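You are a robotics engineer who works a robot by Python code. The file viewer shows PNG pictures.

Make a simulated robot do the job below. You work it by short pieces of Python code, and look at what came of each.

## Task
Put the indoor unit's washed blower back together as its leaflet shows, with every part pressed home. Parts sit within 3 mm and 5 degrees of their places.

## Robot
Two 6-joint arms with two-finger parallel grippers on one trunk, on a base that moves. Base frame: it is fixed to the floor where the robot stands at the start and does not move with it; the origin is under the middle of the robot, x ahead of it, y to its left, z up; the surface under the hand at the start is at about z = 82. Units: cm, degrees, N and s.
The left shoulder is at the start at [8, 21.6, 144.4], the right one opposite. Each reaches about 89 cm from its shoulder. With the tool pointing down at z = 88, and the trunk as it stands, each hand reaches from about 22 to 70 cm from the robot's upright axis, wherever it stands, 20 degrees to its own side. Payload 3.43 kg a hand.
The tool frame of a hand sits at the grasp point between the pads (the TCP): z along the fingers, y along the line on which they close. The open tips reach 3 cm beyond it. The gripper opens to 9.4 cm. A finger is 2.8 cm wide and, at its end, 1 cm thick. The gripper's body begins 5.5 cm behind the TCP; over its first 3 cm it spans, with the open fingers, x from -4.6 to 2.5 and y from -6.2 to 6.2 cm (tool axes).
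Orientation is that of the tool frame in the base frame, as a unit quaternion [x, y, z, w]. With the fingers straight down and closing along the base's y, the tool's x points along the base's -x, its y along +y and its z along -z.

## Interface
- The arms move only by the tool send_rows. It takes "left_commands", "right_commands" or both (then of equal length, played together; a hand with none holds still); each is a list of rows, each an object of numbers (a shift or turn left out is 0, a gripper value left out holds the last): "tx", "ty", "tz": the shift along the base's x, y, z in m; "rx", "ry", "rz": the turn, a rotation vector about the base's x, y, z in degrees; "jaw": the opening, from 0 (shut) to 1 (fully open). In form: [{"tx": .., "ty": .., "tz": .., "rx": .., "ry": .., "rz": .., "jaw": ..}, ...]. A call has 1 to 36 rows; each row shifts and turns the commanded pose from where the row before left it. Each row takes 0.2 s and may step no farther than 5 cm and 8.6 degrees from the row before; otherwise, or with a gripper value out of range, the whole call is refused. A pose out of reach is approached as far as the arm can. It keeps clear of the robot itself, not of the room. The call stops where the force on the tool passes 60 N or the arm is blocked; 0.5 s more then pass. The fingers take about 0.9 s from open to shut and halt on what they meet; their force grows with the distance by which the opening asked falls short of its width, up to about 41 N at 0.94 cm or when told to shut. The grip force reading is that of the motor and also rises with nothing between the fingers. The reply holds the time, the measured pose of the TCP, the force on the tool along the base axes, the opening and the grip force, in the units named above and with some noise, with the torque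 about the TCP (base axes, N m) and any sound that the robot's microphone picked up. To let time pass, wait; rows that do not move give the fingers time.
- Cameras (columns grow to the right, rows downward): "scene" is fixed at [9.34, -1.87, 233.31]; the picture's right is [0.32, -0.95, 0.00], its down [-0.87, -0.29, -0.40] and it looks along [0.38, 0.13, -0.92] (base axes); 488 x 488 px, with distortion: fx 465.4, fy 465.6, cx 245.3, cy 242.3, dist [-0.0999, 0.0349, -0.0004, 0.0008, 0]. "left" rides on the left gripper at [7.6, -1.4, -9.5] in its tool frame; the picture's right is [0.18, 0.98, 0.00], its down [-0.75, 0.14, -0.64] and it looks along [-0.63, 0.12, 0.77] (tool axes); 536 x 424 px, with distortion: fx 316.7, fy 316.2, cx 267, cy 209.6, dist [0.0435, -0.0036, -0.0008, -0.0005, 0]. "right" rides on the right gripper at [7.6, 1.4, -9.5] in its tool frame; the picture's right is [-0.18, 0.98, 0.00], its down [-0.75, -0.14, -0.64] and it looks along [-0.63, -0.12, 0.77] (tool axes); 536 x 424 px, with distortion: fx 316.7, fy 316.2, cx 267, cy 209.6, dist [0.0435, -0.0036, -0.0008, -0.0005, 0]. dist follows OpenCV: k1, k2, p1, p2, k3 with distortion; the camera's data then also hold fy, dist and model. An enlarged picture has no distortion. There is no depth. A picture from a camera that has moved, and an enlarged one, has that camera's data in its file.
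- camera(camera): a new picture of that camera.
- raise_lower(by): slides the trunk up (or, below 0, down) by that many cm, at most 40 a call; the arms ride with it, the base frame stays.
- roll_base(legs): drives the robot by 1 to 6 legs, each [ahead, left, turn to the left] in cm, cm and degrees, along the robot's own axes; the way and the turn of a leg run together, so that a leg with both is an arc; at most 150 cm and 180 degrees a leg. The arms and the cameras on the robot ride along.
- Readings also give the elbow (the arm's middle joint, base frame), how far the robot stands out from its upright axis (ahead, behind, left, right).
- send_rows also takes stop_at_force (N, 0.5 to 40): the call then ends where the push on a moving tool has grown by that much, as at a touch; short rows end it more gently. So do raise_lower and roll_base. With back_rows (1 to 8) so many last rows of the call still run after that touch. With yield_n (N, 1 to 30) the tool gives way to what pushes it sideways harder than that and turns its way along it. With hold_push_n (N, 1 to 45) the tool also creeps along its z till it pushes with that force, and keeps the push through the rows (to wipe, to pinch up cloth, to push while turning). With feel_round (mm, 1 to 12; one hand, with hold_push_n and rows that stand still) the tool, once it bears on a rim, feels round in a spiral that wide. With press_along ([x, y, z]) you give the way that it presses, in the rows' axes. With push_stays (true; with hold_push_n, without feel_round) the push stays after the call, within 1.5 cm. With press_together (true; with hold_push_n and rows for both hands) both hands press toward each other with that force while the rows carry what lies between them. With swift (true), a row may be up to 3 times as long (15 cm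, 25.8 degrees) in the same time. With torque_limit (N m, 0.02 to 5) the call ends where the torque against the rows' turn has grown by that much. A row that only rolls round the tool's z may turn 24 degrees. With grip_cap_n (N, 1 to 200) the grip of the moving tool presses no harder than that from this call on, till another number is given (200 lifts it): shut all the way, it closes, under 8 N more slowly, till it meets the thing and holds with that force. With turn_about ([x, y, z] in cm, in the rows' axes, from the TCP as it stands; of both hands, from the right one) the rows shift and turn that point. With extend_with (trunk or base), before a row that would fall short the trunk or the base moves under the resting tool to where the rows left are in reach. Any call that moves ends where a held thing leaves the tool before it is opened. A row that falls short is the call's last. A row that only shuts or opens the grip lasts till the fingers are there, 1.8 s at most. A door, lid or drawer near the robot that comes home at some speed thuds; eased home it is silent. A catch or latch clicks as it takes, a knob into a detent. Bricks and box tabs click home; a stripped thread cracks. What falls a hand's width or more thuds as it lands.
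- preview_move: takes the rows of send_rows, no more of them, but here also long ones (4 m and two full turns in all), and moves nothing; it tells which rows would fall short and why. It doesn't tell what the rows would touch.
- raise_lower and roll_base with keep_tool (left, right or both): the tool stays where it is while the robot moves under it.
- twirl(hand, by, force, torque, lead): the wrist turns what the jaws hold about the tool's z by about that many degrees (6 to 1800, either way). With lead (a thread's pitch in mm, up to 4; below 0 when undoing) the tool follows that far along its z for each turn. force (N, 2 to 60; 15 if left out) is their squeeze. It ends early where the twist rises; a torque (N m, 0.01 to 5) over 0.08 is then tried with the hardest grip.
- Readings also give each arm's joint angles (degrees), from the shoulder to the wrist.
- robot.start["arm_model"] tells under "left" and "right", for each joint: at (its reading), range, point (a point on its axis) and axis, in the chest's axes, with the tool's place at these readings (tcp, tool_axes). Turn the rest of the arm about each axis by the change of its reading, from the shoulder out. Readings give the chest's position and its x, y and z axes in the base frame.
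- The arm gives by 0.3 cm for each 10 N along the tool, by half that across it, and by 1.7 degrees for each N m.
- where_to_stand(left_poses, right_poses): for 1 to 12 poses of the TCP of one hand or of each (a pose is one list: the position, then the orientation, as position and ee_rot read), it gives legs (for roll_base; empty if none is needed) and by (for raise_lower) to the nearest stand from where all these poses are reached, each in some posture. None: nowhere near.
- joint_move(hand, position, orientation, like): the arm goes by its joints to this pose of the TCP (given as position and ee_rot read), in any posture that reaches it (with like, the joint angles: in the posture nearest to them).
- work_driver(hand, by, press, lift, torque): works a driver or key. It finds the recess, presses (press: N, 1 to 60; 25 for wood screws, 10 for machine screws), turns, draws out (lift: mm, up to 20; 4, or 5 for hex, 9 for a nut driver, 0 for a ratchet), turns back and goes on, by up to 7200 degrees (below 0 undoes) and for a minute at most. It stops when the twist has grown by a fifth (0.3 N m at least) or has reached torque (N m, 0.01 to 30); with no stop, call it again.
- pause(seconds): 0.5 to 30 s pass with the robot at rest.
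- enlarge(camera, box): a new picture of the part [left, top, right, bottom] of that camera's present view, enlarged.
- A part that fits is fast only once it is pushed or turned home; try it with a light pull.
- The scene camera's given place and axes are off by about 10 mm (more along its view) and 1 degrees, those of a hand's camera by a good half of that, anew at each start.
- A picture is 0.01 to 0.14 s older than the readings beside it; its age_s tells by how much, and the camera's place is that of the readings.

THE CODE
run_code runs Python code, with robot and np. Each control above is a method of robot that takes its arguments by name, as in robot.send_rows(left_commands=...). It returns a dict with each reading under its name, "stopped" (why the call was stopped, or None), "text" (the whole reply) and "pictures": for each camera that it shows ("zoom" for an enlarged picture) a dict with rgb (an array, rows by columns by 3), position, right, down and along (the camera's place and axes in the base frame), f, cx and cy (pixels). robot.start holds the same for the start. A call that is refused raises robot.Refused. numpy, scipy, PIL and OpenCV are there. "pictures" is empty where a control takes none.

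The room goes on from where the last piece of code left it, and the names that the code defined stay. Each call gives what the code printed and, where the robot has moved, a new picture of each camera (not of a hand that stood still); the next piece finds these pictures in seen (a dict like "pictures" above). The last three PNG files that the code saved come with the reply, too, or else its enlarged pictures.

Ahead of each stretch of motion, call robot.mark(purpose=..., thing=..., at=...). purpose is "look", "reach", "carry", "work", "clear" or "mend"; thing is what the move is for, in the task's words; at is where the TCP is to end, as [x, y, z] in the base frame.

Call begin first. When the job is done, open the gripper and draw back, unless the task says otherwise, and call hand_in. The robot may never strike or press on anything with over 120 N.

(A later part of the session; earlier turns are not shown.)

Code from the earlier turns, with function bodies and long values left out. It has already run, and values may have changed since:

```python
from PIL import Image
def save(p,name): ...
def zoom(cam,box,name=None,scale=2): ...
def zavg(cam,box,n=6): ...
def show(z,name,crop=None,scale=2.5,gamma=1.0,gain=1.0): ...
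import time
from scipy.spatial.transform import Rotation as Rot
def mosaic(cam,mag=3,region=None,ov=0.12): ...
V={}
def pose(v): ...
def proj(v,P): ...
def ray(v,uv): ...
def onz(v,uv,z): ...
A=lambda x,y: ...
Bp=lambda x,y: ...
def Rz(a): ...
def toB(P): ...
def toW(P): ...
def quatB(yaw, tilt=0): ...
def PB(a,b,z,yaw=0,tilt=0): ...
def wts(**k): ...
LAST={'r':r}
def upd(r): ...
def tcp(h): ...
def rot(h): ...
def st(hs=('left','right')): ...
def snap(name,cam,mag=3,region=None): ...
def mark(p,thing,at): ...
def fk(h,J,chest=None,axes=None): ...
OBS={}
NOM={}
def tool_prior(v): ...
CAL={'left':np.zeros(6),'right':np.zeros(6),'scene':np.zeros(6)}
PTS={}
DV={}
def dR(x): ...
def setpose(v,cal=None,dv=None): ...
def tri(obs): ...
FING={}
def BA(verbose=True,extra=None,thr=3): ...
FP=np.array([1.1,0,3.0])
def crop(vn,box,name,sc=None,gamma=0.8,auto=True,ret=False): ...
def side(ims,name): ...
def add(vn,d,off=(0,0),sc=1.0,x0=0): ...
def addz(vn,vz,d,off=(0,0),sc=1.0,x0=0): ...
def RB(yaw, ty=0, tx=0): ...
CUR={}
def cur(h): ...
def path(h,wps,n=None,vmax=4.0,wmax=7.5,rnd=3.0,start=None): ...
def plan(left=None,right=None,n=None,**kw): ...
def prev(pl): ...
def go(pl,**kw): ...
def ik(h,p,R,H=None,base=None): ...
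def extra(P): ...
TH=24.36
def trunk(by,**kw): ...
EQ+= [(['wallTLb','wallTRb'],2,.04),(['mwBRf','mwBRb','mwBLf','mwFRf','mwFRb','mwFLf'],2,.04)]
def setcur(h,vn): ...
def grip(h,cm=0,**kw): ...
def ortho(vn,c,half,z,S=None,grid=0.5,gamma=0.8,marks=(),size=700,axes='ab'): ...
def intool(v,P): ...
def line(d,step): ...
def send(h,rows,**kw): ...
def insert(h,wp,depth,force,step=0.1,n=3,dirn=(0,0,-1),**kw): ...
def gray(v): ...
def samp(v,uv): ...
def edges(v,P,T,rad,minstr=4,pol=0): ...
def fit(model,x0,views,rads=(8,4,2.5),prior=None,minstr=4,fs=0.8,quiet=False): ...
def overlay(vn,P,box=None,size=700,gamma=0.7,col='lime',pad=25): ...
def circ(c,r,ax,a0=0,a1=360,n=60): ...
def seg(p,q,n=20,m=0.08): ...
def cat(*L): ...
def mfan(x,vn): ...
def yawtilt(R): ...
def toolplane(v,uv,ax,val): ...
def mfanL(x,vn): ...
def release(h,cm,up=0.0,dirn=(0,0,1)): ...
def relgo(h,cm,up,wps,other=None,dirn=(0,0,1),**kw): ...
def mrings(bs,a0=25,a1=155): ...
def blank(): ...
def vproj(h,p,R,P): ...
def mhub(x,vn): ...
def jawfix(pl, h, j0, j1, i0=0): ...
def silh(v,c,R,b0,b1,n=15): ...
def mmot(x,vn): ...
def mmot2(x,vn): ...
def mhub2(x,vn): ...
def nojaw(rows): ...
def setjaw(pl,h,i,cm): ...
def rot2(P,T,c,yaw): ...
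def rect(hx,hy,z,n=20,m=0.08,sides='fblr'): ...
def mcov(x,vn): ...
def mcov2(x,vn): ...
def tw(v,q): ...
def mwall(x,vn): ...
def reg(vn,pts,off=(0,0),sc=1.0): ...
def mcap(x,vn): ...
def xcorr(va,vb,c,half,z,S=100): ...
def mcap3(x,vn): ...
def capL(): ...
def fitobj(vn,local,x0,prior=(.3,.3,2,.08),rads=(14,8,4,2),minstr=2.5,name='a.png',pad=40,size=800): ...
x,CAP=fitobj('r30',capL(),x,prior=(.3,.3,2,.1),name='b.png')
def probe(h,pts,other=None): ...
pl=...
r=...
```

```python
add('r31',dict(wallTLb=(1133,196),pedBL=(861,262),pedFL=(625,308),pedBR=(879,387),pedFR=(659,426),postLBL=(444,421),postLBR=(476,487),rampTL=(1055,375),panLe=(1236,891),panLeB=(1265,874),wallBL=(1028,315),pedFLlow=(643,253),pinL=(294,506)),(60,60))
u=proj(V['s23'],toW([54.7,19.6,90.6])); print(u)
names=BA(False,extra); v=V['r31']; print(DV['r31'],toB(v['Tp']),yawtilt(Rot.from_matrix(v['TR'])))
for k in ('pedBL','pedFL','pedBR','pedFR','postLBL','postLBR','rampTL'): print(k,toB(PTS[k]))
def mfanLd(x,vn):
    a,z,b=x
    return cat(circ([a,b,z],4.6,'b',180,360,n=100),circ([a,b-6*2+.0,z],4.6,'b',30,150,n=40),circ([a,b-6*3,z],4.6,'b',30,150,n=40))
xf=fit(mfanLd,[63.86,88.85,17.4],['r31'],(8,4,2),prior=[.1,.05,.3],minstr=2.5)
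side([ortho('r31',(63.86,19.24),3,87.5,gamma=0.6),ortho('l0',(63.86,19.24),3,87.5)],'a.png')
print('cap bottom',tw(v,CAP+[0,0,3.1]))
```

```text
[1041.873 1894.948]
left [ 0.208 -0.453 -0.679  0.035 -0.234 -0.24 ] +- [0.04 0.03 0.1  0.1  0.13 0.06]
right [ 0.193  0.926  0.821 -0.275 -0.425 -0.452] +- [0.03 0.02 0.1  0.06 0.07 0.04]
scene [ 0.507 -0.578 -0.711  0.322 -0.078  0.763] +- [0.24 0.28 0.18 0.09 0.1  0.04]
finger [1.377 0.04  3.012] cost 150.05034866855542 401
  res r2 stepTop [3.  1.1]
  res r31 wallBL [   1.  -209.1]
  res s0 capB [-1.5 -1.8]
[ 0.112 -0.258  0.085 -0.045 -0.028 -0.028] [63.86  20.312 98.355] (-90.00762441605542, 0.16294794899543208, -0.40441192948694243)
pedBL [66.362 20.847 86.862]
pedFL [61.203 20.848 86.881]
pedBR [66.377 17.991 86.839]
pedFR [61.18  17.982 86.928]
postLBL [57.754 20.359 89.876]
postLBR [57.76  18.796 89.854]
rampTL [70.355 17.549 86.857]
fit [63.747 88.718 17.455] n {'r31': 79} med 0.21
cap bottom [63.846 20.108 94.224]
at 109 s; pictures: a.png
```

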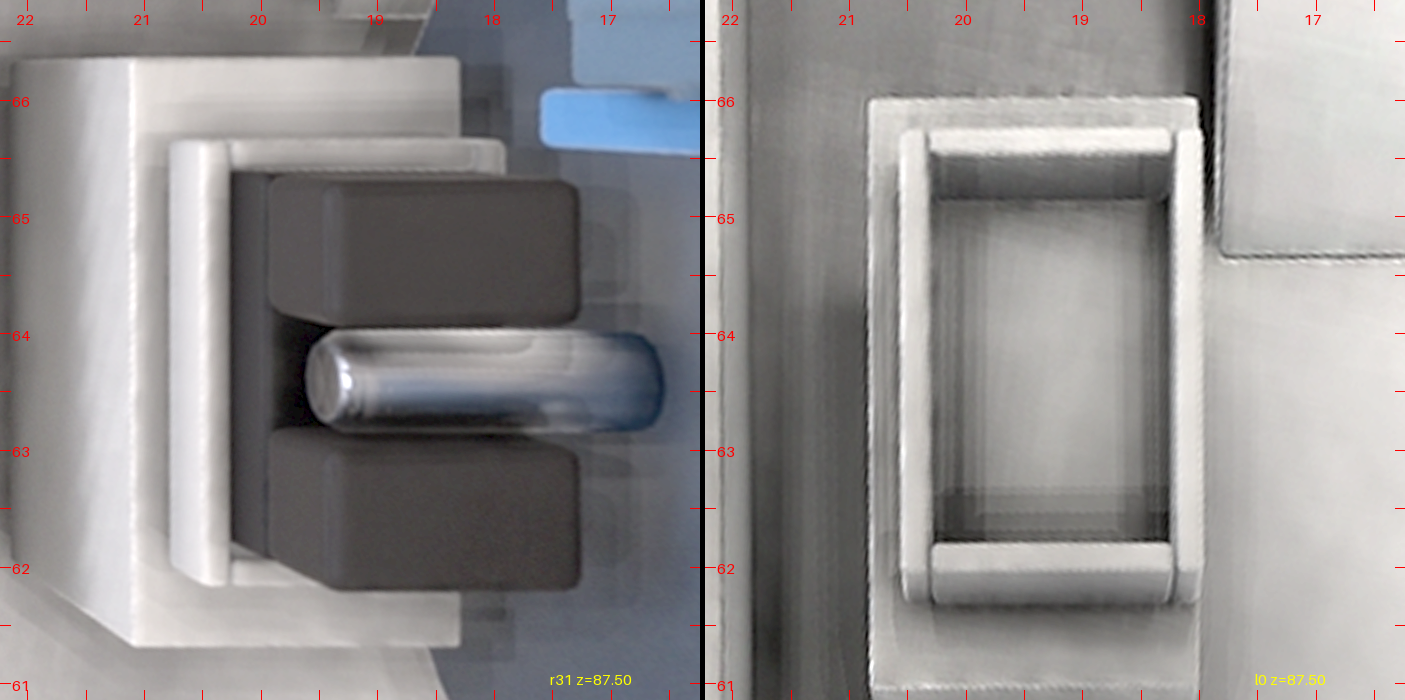

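```python
OBS.pop(('r31','wallBL'))
for n,v in V.items():
    if v['cam']!='scene': v['stand']='0' if n in('l0','r0') else ('B' if n=='r31' else 'A')
STAND={'A':np.zeros(4),'0':np.zeros(4),'B':np.zeros(4)}; NOWSTAND=['B']; SC={'0':np.zeros(3),'A':np.array([22,0,0.]),'B':np.array([20,4,0.])}
def setpose(v,cal=None,dv=None,stand=None):
    c=CAL[v['cam']] if cal is None else cal
    if v['cam']=='scene':
        v['R']=dR(c[3:])@v['R0']; v['p']=v['p0']+c[:3]; return
    if 'pri' not in v: v['pri']=tool_prior(v)
    if 'stand' not in v: v['stand']=NOWSTAND[0]
    d=DV.get(v['name'],np.zeros(6)) if dv is None else dv
    s=(STAND if stand is None else stand)[v['stand']]; Q=Rz(s[3]); o=SC[v['stand']]
    R,p=v['pri']; R=dR(d[3:])@Q@R; p=o+Q@(p-o)+s[:3]+d[:3]
    Rn,pn=NOM[v['cam']]
    v['TR'],v['Tp']=R,p
    v['Rc'],v['pc']=dR(c[3:])@Rn,pn+c[:3]
    v['R']=R@v['Rc']; v['p']=p+R@v['pc']
from scipy.sparse import lil_matrix
def BA(verbose=False,thr=3.2):
    from collections import Counter
    cnt=Counter(k for (_,k) in OBS); names=sorted(k for k in cnt if cnt[k]>1)
    vs=sorted({vn for (vn,k) in OBS if cnt[k]>1}|set(FING)); hv=[n for n in vs if V[n]['cam']!='scene']
    for n in vs: setpose(V[n])
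    for k in names:
        if k not in PTS: PTS[k]=tri([(V[vn],uv) for (vn,kk),uv in OBS.items() if kk==k])
    ni={k:i for i,k in enumerate(names)}; sts=[s for s in STAND if s!='A']
    by={n:[(k,uv) for (vn,k),uv in OBS.items() if vn==n and k in ni] for n in vs}
    idx={n:np.array([ni[k] for k,_ in by[n]],int) for n in vs}; uvs={n:np.array([uv for _,uv in by[n]]).reshape(-1,2) for n in vs}
    x0=np.concatenate([CAL['left'],CAL['right'],CAL['scene'],FP]+[STAND[s] for s in sts]+[DV.get(n,np.zeros(6)) for n in hv]+[PTS[k] for k in names])
    o0=21; o=o0+4*len(sts); op=o+6*len(hv); RT=Rz(TH)
    def vres(n,x,sd_):
        v=V[n]; ci={'left':0,'right':6,'scene':12}[v['cam']]; fp=x[18:21]
        setpose(v,x[ci:ci+6],x[o+6*hv.index(n):o+6*hv.index(n)+6] if n in hv else None,sd_); out=[np.zeros(0)]
        if len(idx[n]):
            e=(proj(v,x[op:].reshape(-1,3)[idx[n]])-uvs[n])/(0.8 if v['cam']=='scene' else 1.3*v['mag']/3)
            m=np.linalg.norm(e,axis=1,keepdims=True)+1e-9; out.append((e*np.sqrt(np.log1p((m/2)**2))*2/m).ravel())
        for (sx,sy),uv in FING.get(n,{}).items():
            out.append((proj(v,v['Tp']+v['TR']@np.array([sx*fp[0],sy*(v['w']/2+fp[1]),fp[2]]))-uv)/(2*v['mag']/3))
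        return np.concatenate(out)
    def sdict(x): return dict(A=np.zeros(4),**{s:x[o0+4*i:o0+4*i+4] for i,s in enumerate(sts)})
    def pres(x):
        PB_=x[op:].reshape(-1,3)@RT
        return np.concatenate([x[:12]/0.8,x[12:15]/1.5,x[15:18]/1.2,(x[18:21]-[1.39,0,3.0])/[0.05,0.1,0.1],(x[o0:o].reshape(-1,4)/[.5,.5,.05,.2]).ravel(),x[o:op]/np.tile([.06,.06,.07,.06,.06,.06],len(hv)),extra({k:PB_[i] for k,i in ni.items()})])
    def res(x):
        sd_=sdict(x); return np.concatenate([vres(n,x,sd_) for n in vs]+[pres(x)])
    def jac(x):
        sd_=sdict(x); base=[vres(n,x,sd_) for n in vs]+[pres(x)]; of=np.r_[0,np.cumsum([len(b) for b in base])]; J=np.zeros((of[-1],len(x))); h=1e-5
        for j,n in enumerate(vs):
            v=V[n]; ci={'left':0,'right':6,'scene':12}[v['cam']]; cols=list(range(ci,ci+6))
            if n in FING: cols+=[18,19,20]
            if n in hv:
                cols+=list(range(o+6*hv.index(n),o+6*hv.index(n)+6))
                if v['stand']!='A': cols+=list(range(o0+4*sts.index(v['stand']),o0+4*sts.index(v['stand'])+4))
            for c in cols:
                y=x.copy(); y[c]+=h; J[of[j]:of[j+1],c]=(vres(n,y,sdict(y))-base[j])/h
            for ax in range(3):
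                y=x.copy(); y[op+ax::3]+=h; d=(vres(n,y,sd_)-base[j])/h
                for m_,i in enumerate(idx[n]): J[of[j]+2*m_:of[j]+2*m_+2,op+3*i+ax]=d[2*m_:2*m_+2]
        for c in range(len(x)):
            y=x.copy(); y[c]+=h; J[of[-2]:,c]=(pres(y)-base[-1])/h
        return J
    x=x0.copy(); lam=1e-4; f=res(x)
    for it in range(25):
        J=jac(x); Hs=J.T@J; g=J.T@f
        while True:
            dx=-np.linalg.solve(Hs+lam*np.diag(np.diag(Hs))*1e-2,g); f2=res(x+dx)
            if f2@f2<=f@f or lam>1e6: break
            lam*=10
        gain=f@f-f2@f2; x=x+dx; f=f2; lam/=5
        if gain<0.02: break
    sd=np.sqrt(np.diag(np.linalg.inv(Hs)))
    for i,h_ in enumerate(('left','right','scene')):
        CAL[h_]=x[6*i:6*i+6].copy(); print(h_,CAL[h_],'+-',sd[6*i:6*i+6].round(2))
    FP[:]=x[18:21]; STAND.update({k:v_.copy() for k,v_ in sdict(x).items()}); print('finger',FP,'cost',round(f@f/2,1),len(f)-len(x),'stands',STAND)
    for i,n in enumerate(hv):
        DV[n]=x[o+6*i:o+6*i+6].copy()
        if verbose: print(n,DV[n])
    for k,i in ni.items(): PTS[k]=x[op+3*i:op+3*i+3].copy()
    for v in V.values(): setpose(v)
    for n in vs:
        for k,uv in by[n]:
            e=proj(V[n],PTS[k])-uv
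            if np.linalg.norm(e)>thr*(V[n]['mag']/3 if V[n]['cam']!='scene' else 0.7): print('  res',n,k,e.round(1))
    return names
EQ+=[(['pedBL','pedBR','pedFL','pedFR'],2,.03),(['postLBL','postLBR'],2,.03)]
t=time.time(); names=BA(True); print(time.time()-t)
v=V['r31']; print(toB(v['Tp']),yawtilt(Rot.from_matrix(v['TR'])),'cap bottom',tw(v,CAP+[0,0,3.1]))
for k in ('pedBL','pedFL','pedBR','pedFR','postLBL','postLBR','rampTL','rampTR'): print(k,toB(PTS[k]))
side([ortho('r31',(63.8,19.24),3,87.65,gamma=0.6),ortho('l0',(63.8,19.24),3,87.65)],'a.png')
```

```text
left [ 0.223 -0.436 -0.735  0.132 -0.226 -0.206] +- [0.05 0.03 0.11 0.11 0.14 0.07]
right [ 0.225  0.934  0.757 -0.274 -0.375 -0.443] +- [0.04 0.02 0.11 0.06 0.08 0.05]
scene [ 0.533 -0.397 -0.787  0.27  -0.08   0.723] +- [0.27 0.31 0.19 0.1  0.11 0.05]
finger [1.381 0.054 3.001] cost 100.3 405 stands {'A': array([0., 0., 0., 0.]), '0': array([ 0.031,  0.076,  0.024, -0.004]), 'B': array([ 0.109, -0.386,  0.022, -0.052])}
l0 [ 0.012 -0.018  0.02  -0.01   0.007  0.026]
l1 [-0.01  -0.033  0.033 -0.022 -0.002  0.025]
l10 [-0.03   0.     0.019 -0.005  0.01  -0.   ]
l15 [ 0.021  0.046  0.027  0.009 -0.009  0.012]
l2 [-0.003  0.051  0.013  0.02   0.     0.013]
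l3 [-0.072 -0.031 -0.041 -0.01   0.02  -0.047]
l5 [ 0.011  0.008 -0.012  0.01  -0.014 -0.006]
r0 [-0.012  0.02   0.028  0.022 -0.021 -0.022]
r1 [ 0.057  0.002  0.025  0.013 -0.011 -0.012]
r15 [ 0.092  0.01  -0.001 -0.007 -0.038  0.049]
r17 [-0.069  0.019 -0.01   0.014  0.017  0.008]
r19 [ 0.012 -0.001 -0.023 -0.016  0.014 -0.034]
r2 [-0.02  -0.035 -0.006 -0.003  0.02  -0.029]
r22 [-0.034  0.002 -0.058  0.01   0.008  0.014]
r23 [-0.009  0.033 -0.001  0.013 -0.007 -0.009]
r25 [-0.035 -0.015 -0.023 -0.016  0.002  0.011]
r3 [ 0.089 -0.051 -0.031 -0.016 -0.012 -0.013]
r31 [ 0.002 -0.006  0.042 -0.002 -0.019 -0.001]
1.0977587699890137
[63.826 20.151 98.335] (-90.03293579882532, 0.17237807786222067, -0.36197942778099546) cap bottom [63.812 19.949 94.204]
pedBL [66.33  20.796 87.005]
pedFL [61.193 20.787 87.009]
pedBR [66.341 17.952 87.004]
pedFR [61.179 17.929 87.02 ]
postLBL [57.759 20.306 89.985]
postLBR [57.762 18.748 89.976]
rampTL [70.319 17.489 86.971]
rampTR [ 70.337 -30.399  86.996]
at 109 s; pictures: a.png
```

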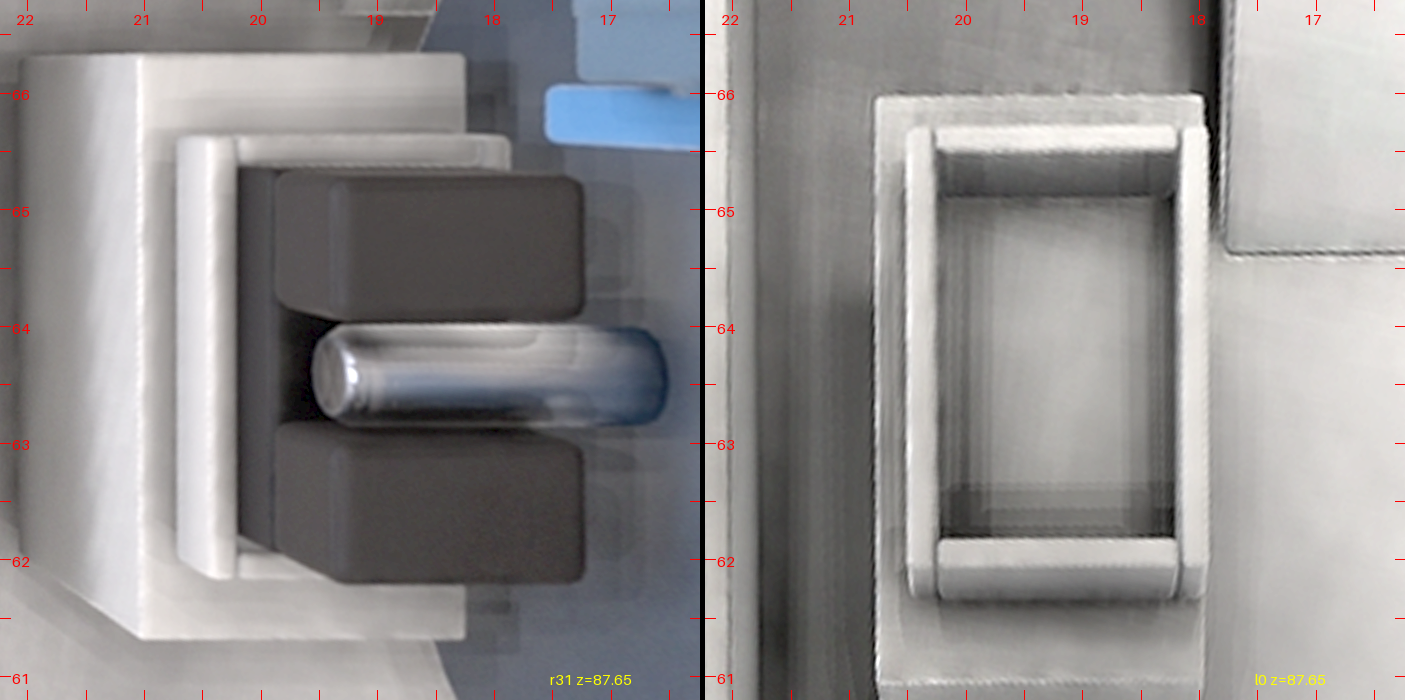

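```python
def corr(p,R):
    s=STAND[NOWSTAND[0]]; Q=Rz(s[3]); o=SC[NOWSTAND[0]]
    return toB(o+Q@(p-o)+s[:3]),Rot.from_matrix(Q)*R
def cur(h):
    if h in CUR: return CUR[h]
    return corr(tcp(h),rot(h))
def st(hs=('left','right')):
    r=LAST['r']
    print('t',r['time'],'H',r['chest position'][2])
    for h in hs:
        p,R=corr(tcp(h),rot(h))
        print(' ',h,p.round(2),'yaw,tilt',np.array(yawtilt(R)).round(2),'w',r[h+'_width'],'g',r[h+'_gripper_force'],'F',toB(r.get(h+'_mean force',r[h+'_force'])).round(1),'M',toB(r[h+'_moment']).round(2),'J',r[h+'_joint angles'])
    known=('time','left_','right_','trunk','robot x','stands','chest','left joints','right joints')
    for l in r['text'].split('\n'):
        if not l.startswith(known): print('  >>',l)
setcur('right','r31'); p,R=cur('right')
tg=np.array([63.76,19.2+0.175,88.25+4.13])
pl=plan(right=[dict(p=[tg[0],tg[1]+0.1,96.3],r=1),dict(p=tg,yaw=-90,ty=0,tx=0)],vmax=1.6); r=prev(pl)
if 'short' not in r['text']:
    go(pl); snap('r32','right'); Image.fromarray(V['r32']['rgb'][60:1060,60:1660]).save('a.png')
```

```text
preview 6 rows: every row is in reach
t 111.1 H 145.6
  right [63.79 18.7  92.43] yaw,tilt [-90.07   0.2    0.54] w 4.48 g 41.4 F [0.2 0.1 0.5] M [-0.04  0.01  0.02] J [-52.0, 41.6, 0.0, 40.6, 0.2, -81.7, 141.5]
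r32 cam in tool [ 7.442  1.493 -9.515]
at 111 s; pictures: scene, right, left, a.png
```

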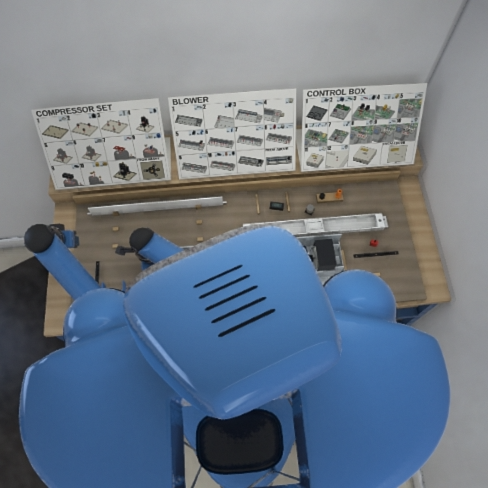

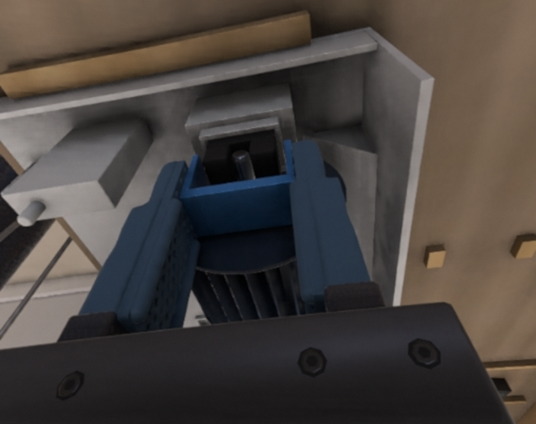

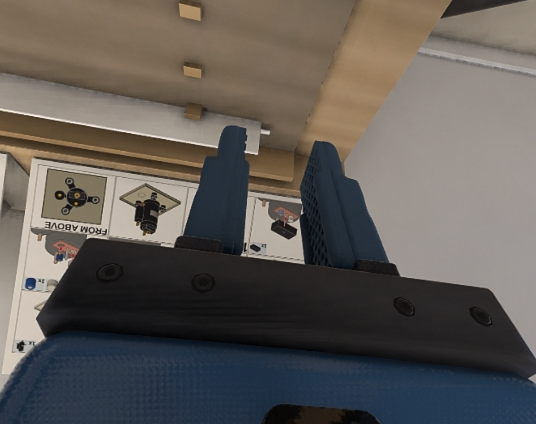

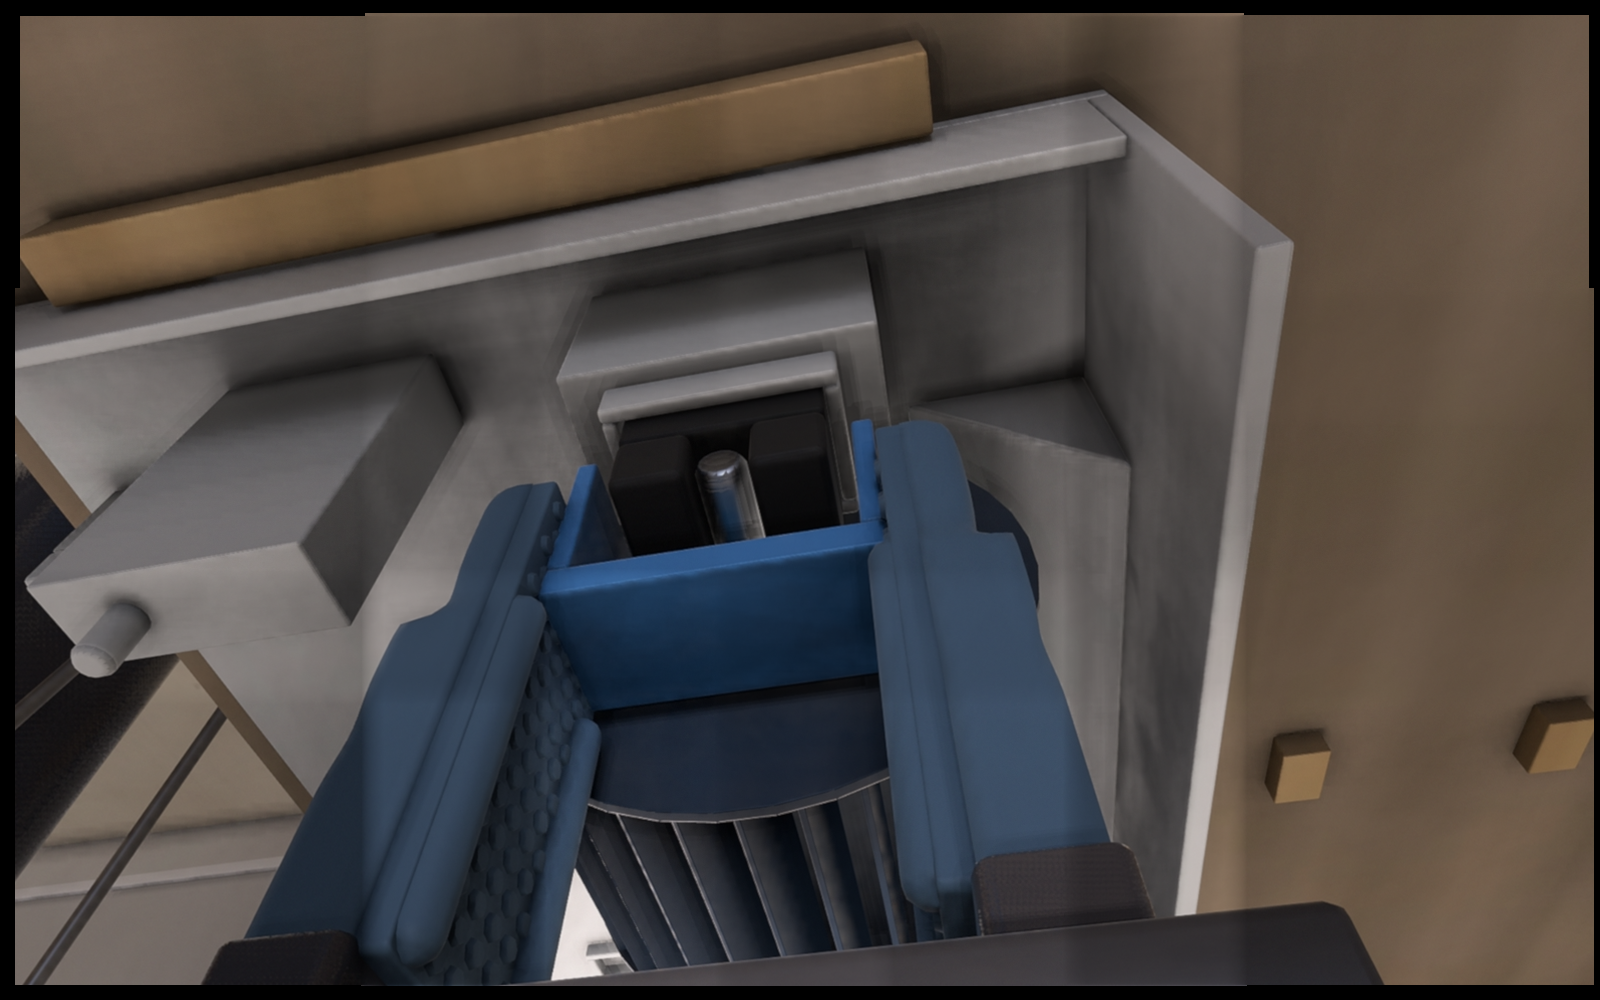

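```python
print(LAST['r']['robot x, y, heading'],toB(LAST['r']['chest position']),LAST['r']['chest axes'])
STAND['C']=np.zeros(4); SC['C']=np.array([20,4,0.]); NOWSTAND[0]='C'; V['r32']['stand']='C'
add('r32',dict(wallTLb=(1294,243),pedBL=(877,322),pedFL=(557,379),postLBL=(299,543),postLBR=(350,624),rampTL=(1130,463),pedFLlow=(592,298),pinL=(92,660),postLFL=(25,581),ck1=(1329,755),ck2=(1587,768)),(60,60))
add('r31',dict(postLFL=(242,455),ck1=(1244,637)),(60,60)); OBS.pop(('r31','ck1')); OBS.pop(('r32','ck1')); OBS.pop(('r32','ck2'))
names=BA(); v=V['r32']; print(DV['r32'],toB(v['Tp']),yawtilt(Rot.from_matrix(v['TR'])),'cap bottom',tw(v,CAP+[0,0,3.1]))
def mfanLd(x,vn):
    a,z,b=x
    return cat(circ([a,b,z],4.6,'b',-60,130,n=100),circ([a,b-.2,z],4.6,'b',60,130,n=40))
xf=fit(mfanLd,[63.76,88.85,17.4],['r32'],(12,8,4,2),prior=[.1,.05,.3],minstr=2.5)
for k in ('pinL','postLFL'): print(k,toB(PTS[k]))
ft=tw(v,CAP+np.array([[1.1,1.97,3.1],[1.1,-1.97,3.1]])); print(ft)
side([ortho('r32',(63.8,19.24),3,87.8,gamma=0.6,marks=ft[:,:2]),overlay('r32',mfanLd(xf,0)[0])],'a.png')
```

```text
[20.16, 4.06, 23.9] [ 19.975  -4.785 145.6  ] [[0.915, 0.4035, -0.0002], [-0.4035, 0.915, 0.0002], [0.0003, -0.0001, 1.0]]
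left [ 0.218 -0.44  -0.73   0.112 -0.217 -0.207] +- [0.05 0.03 0.11 0.1  0.14 0.07]
right [ 0.226  0.934  0.755 -0.274 -0.378 -0.446] +- [0.04 0.02 0.11 0.06 0.07 0.05]
scene [ 0.531 -0.382 -0.781  0.265 -0.079  0.721] +- [0.27 0.31 0.19 0.1  0.11 0.05]
finger [1.381 0.053 3.001] cost 104.3 421 stands {'A': array([0., 0., 0., 0.]), '0': array([ 0.029,  0.079,  0.022, -0.006]), 'B': array([ 0.1  , -0.374,  0.021, -0.063]), 'C': array([ 0.079, -0.241,  0.02 ,  0.062])}
[ 0.001 -0.003  0.038 -0.012 -0.005  0.008] [63.784 18.897 92.476] (-89.9778077638686, 0.15091645781259647, 0.49634428506282846) cap bottom [63.769 18.757 88.342]
fit [63.718 88.727 17.285] n {'r32': 87} med 0.33
pinL [54.552 19.533 90.989]
postLFL [53.385 20.35  89.924]
[[65.739 19.858 88.357]
 [61.799 19.857 88.346]]
at 111 s; pictures: a.png
```

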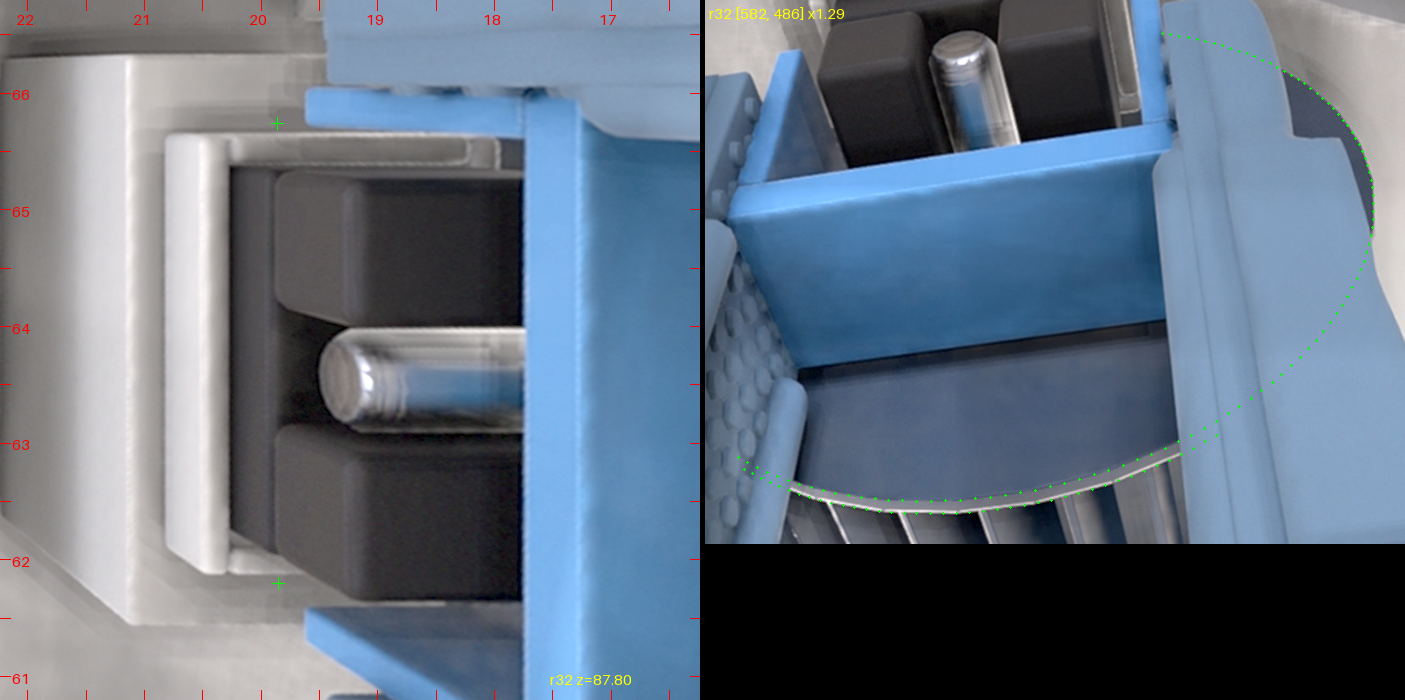

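```python
def mfanLd31(x,vn):
    a,z,b=x
    return cat(circ([a,b,z],4.6,'b',180,360,n=100),circ([a,b-5.975*2-.1,z],4.6,'b',30,150,n=40))
fit(mfanLd31,[63.76,88.8,17.4],['r31'],(8,4,2),prior=[.1,.05,.3],minstr=2.5)
setcur('right','r32'); p,R=cur('right')
mark('work','bearing cap',[63.77,19.38,91.1])
r=insert('right',dict(p=p+[0,0.48,-0.3],tx=0.1),1.9,18,step=0.15,n=3)
snap('r33','right'); Image.fromarray(V['r33']['rgb'][200:900,400:1300]).save('a.png')
```

```text
fit [63.712 88.698 17.343] n {'r31': 79} med 0.22
t 115.2 H 145.73
  right [63.69 19.24 91.17] yaw,tilt [-90.06  -0.01  -0.41] w 4.48 g 40.8 F [-1.6 -4.  16.8] M [-0.12  0.03 -0.02] J [-52.5, 46.5, 0.0, 28.6, -0.4, -75.5, 142.1]
  >> heard: snap
  >> stopped in row 18 (right hand): the force on the tool changed by as much as was asked; the commanded pose now lies on the row's line, as far along as the tool got
r33 cam in tool [ 7.763  1.485 -9.356]
at 115 s; pictures: scene, right, a.png
```

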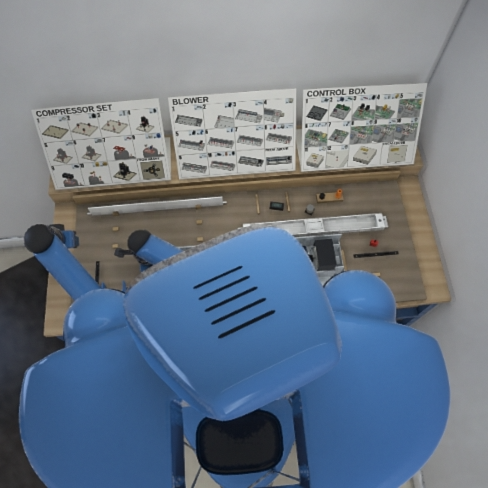

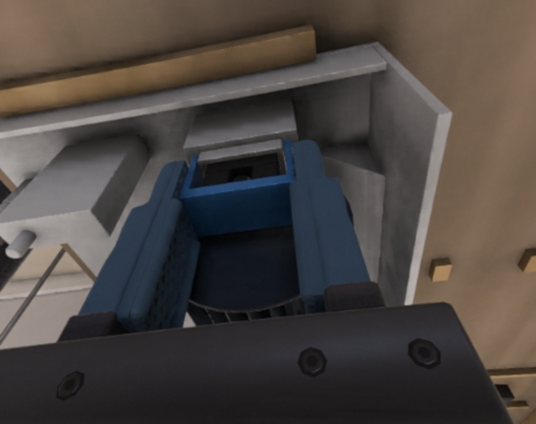

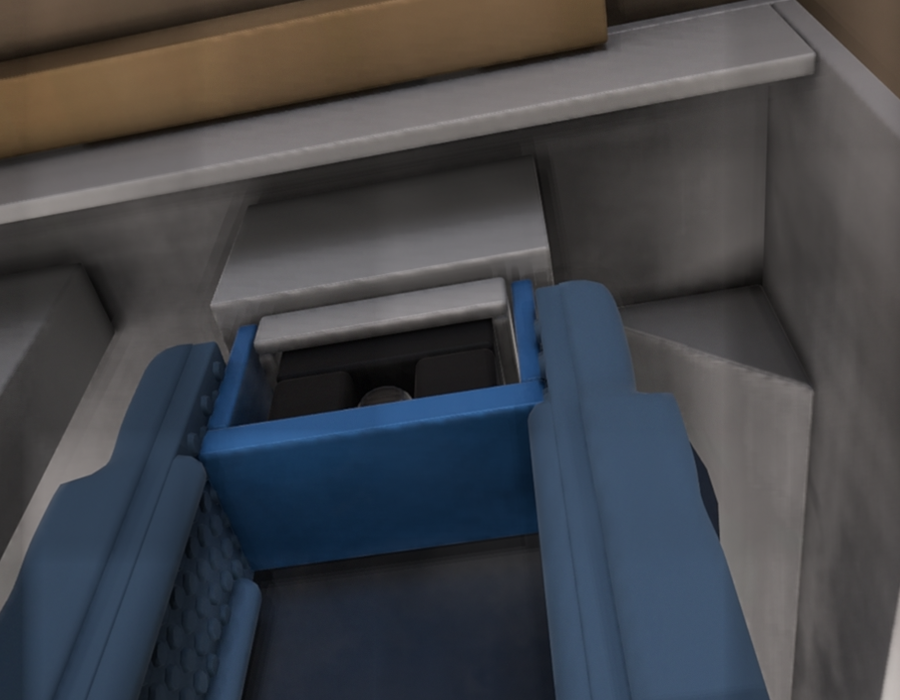

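```python
reg('r33',dict(pedBL=(548,246),pedFL=(212,304),rampTL=(812,388),pedFLlow=(246,206)),(400,200)); print('cap bottom',tw(V['r33'],CAP+[0,0,3.1]))
side([crop('s0',[560,1780,920,2080],None,2.5,ret=True),crop('l5',[1360,140,1660,520],None,2,ret=True)],'a.png')
ortho('s0',(56.5,37.5),(7,10),87.4,S=70,grid=1).save('b.png')
```

```text
r33 dv [ 0.005  0.146 -0.006  0.004 -0.003  0.004] res 0.9 tool [63.775 19.401 91.143] [-89.935   0.026  -0.558]
cap bottom [63.751 19.185 87.012]
at 115 s; pictures: a.png, b.png
```

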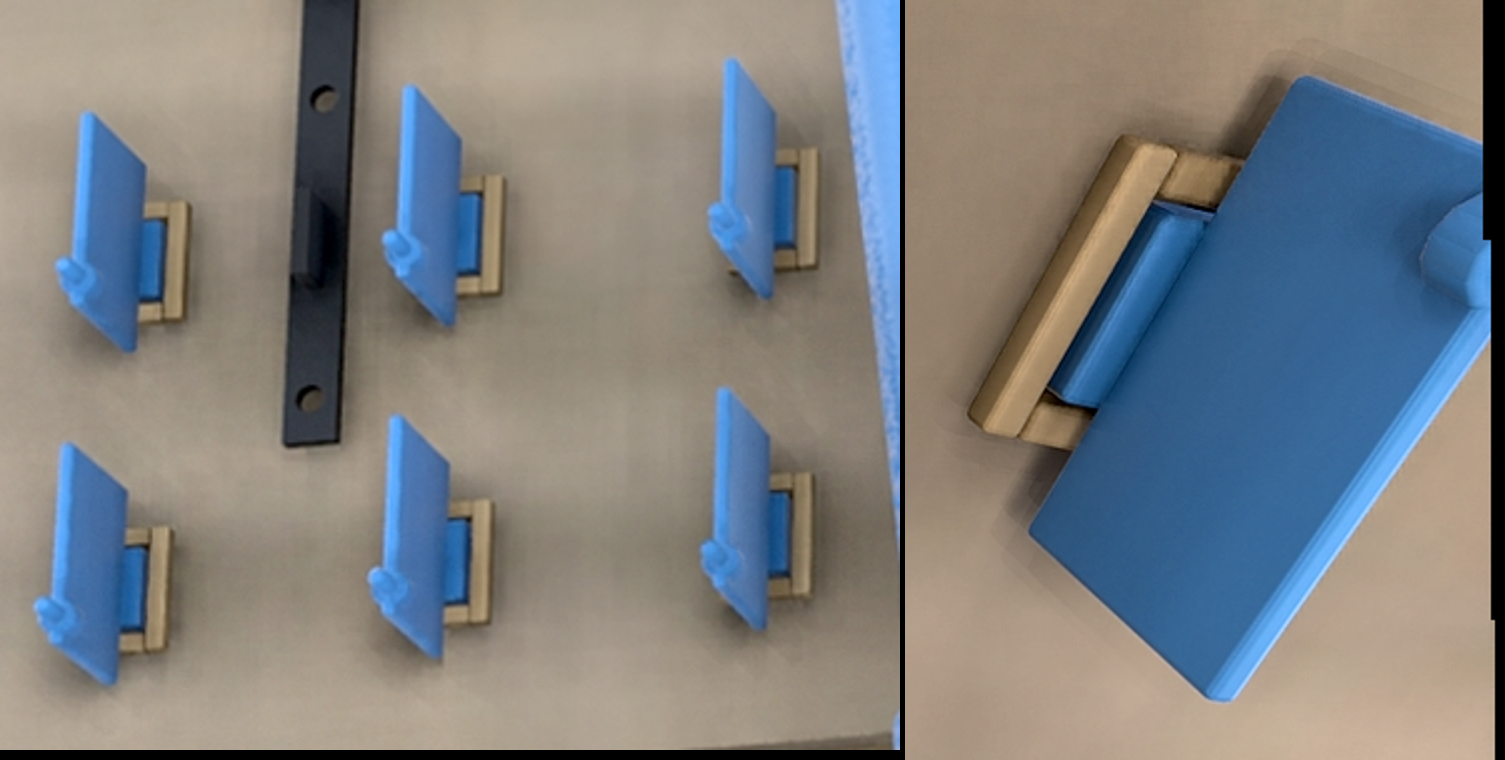

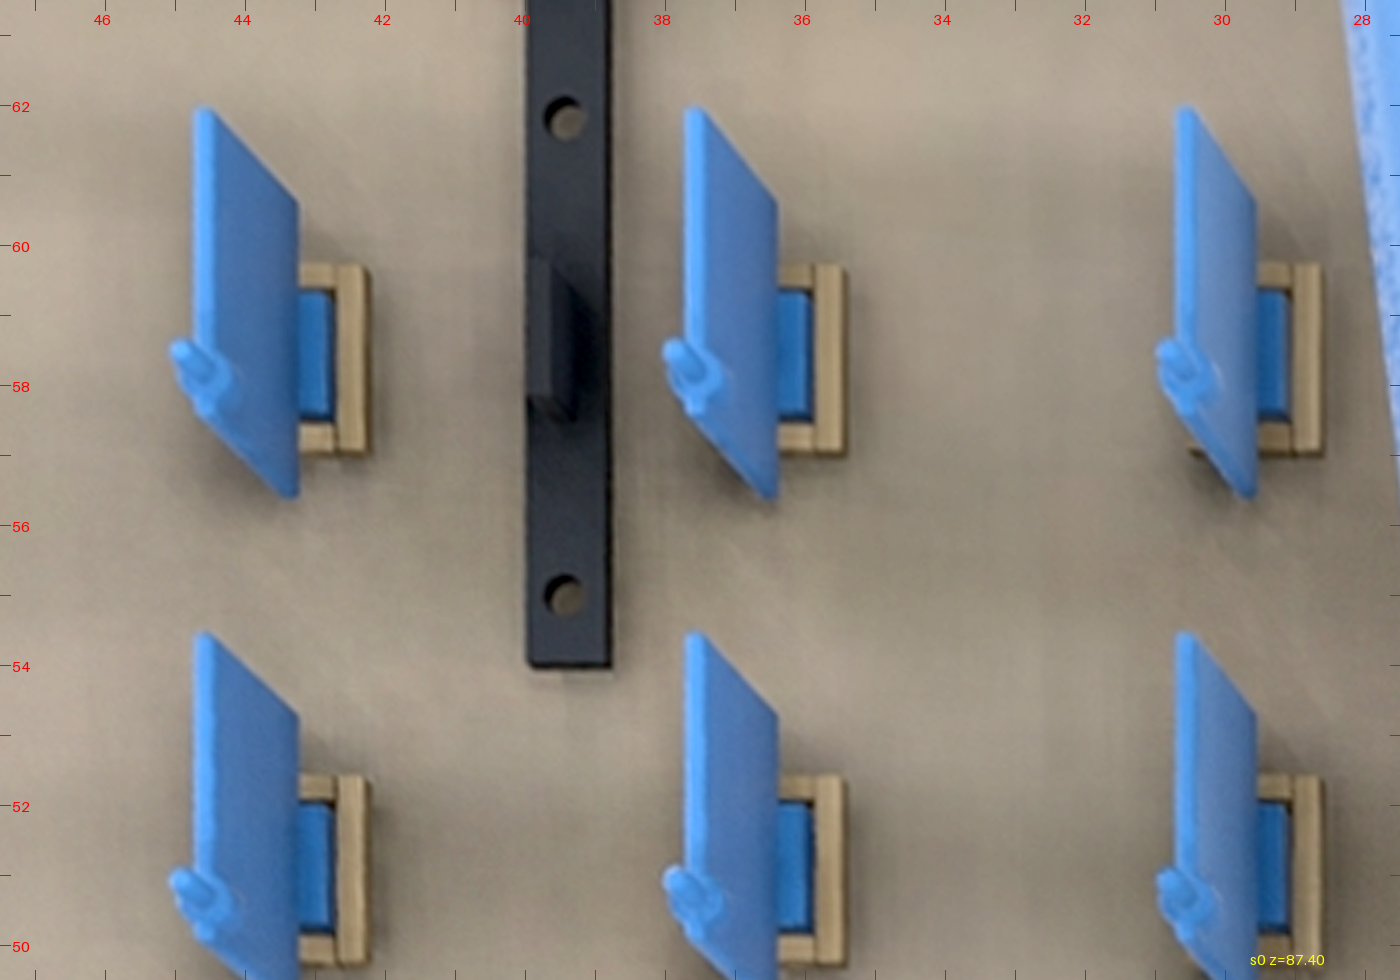

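```python
CUR['right']=(np.array([63.76,19.45,91.15]),RB(-90))
pl=plan(right=[dict(d=[0,0,6.9],r=1.5),dict(p=[63,-30,98.4],r=10),dict(p=[65.3,-52.8,96],yaw=-90,ty=0,tx=0)],vmax=4.5)
n=len(pl['right'][0]); setjaw(pl,'right',12,2.6)
pre=line([0,0.05,0.75],1)+[{},dict(jaw=5.4/9.4)]
pl['right']=(pre+pl['right'][0],pl['right'][1])
lp=plan(left=[dict(p=[62,36,99],ty=6,r=4),dict(p=[60.25,30.55,92.3],yaw=0,ty=0,tx=0)],n=n-9)['left']
pl['left']=([{}]*(9+len(pre))+lp[0],lp[1])
r=prev(pl)
if 'short' not in r['text']:
    mark('reach','vane',[60.25,30.55,92.3]); go(pl)
    snap('l34','left'); snap('r34','right'); Image.fromarray(V['l34']['rgb'][60:900,60:1660]).save('a.png'); Image.fromarray(V['r34']['rgb'][60:1060,60:1660]).save('b.png')
```

```text
preview 25 rows: every row is in reach
t 121.1 H 145.73
  right [ 65.41 -52.7   96.63] yaw,tilt [-89.9   -0.16  -0.38] w 2.55 g 0.1 F [ 0.7  0.5 -1.1] M [-0.    0.01 -0.02] J [34.0, 17.2, 0.0, 88.3, -0.4, -105.4, 55.3]
  left [60.38 30.72 92.17] yaw,tilt [ 0.19  0.09 -0.14] w 3.03 g 0.0 F [ 0.   0.  -0.1] M [-0.03  0.    0.01] J [24.4, -0.5, 0.0, 102.9, 0.1, -102.4, -23.6]
  >> heard: pop
l34 cam in tool [ 7.618 -1.436 -9.388]
r34 cam in tool [ 7.575  1.559 -9.375]
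at 121 s; pictures: scene, right, left, a.png, b.png
```

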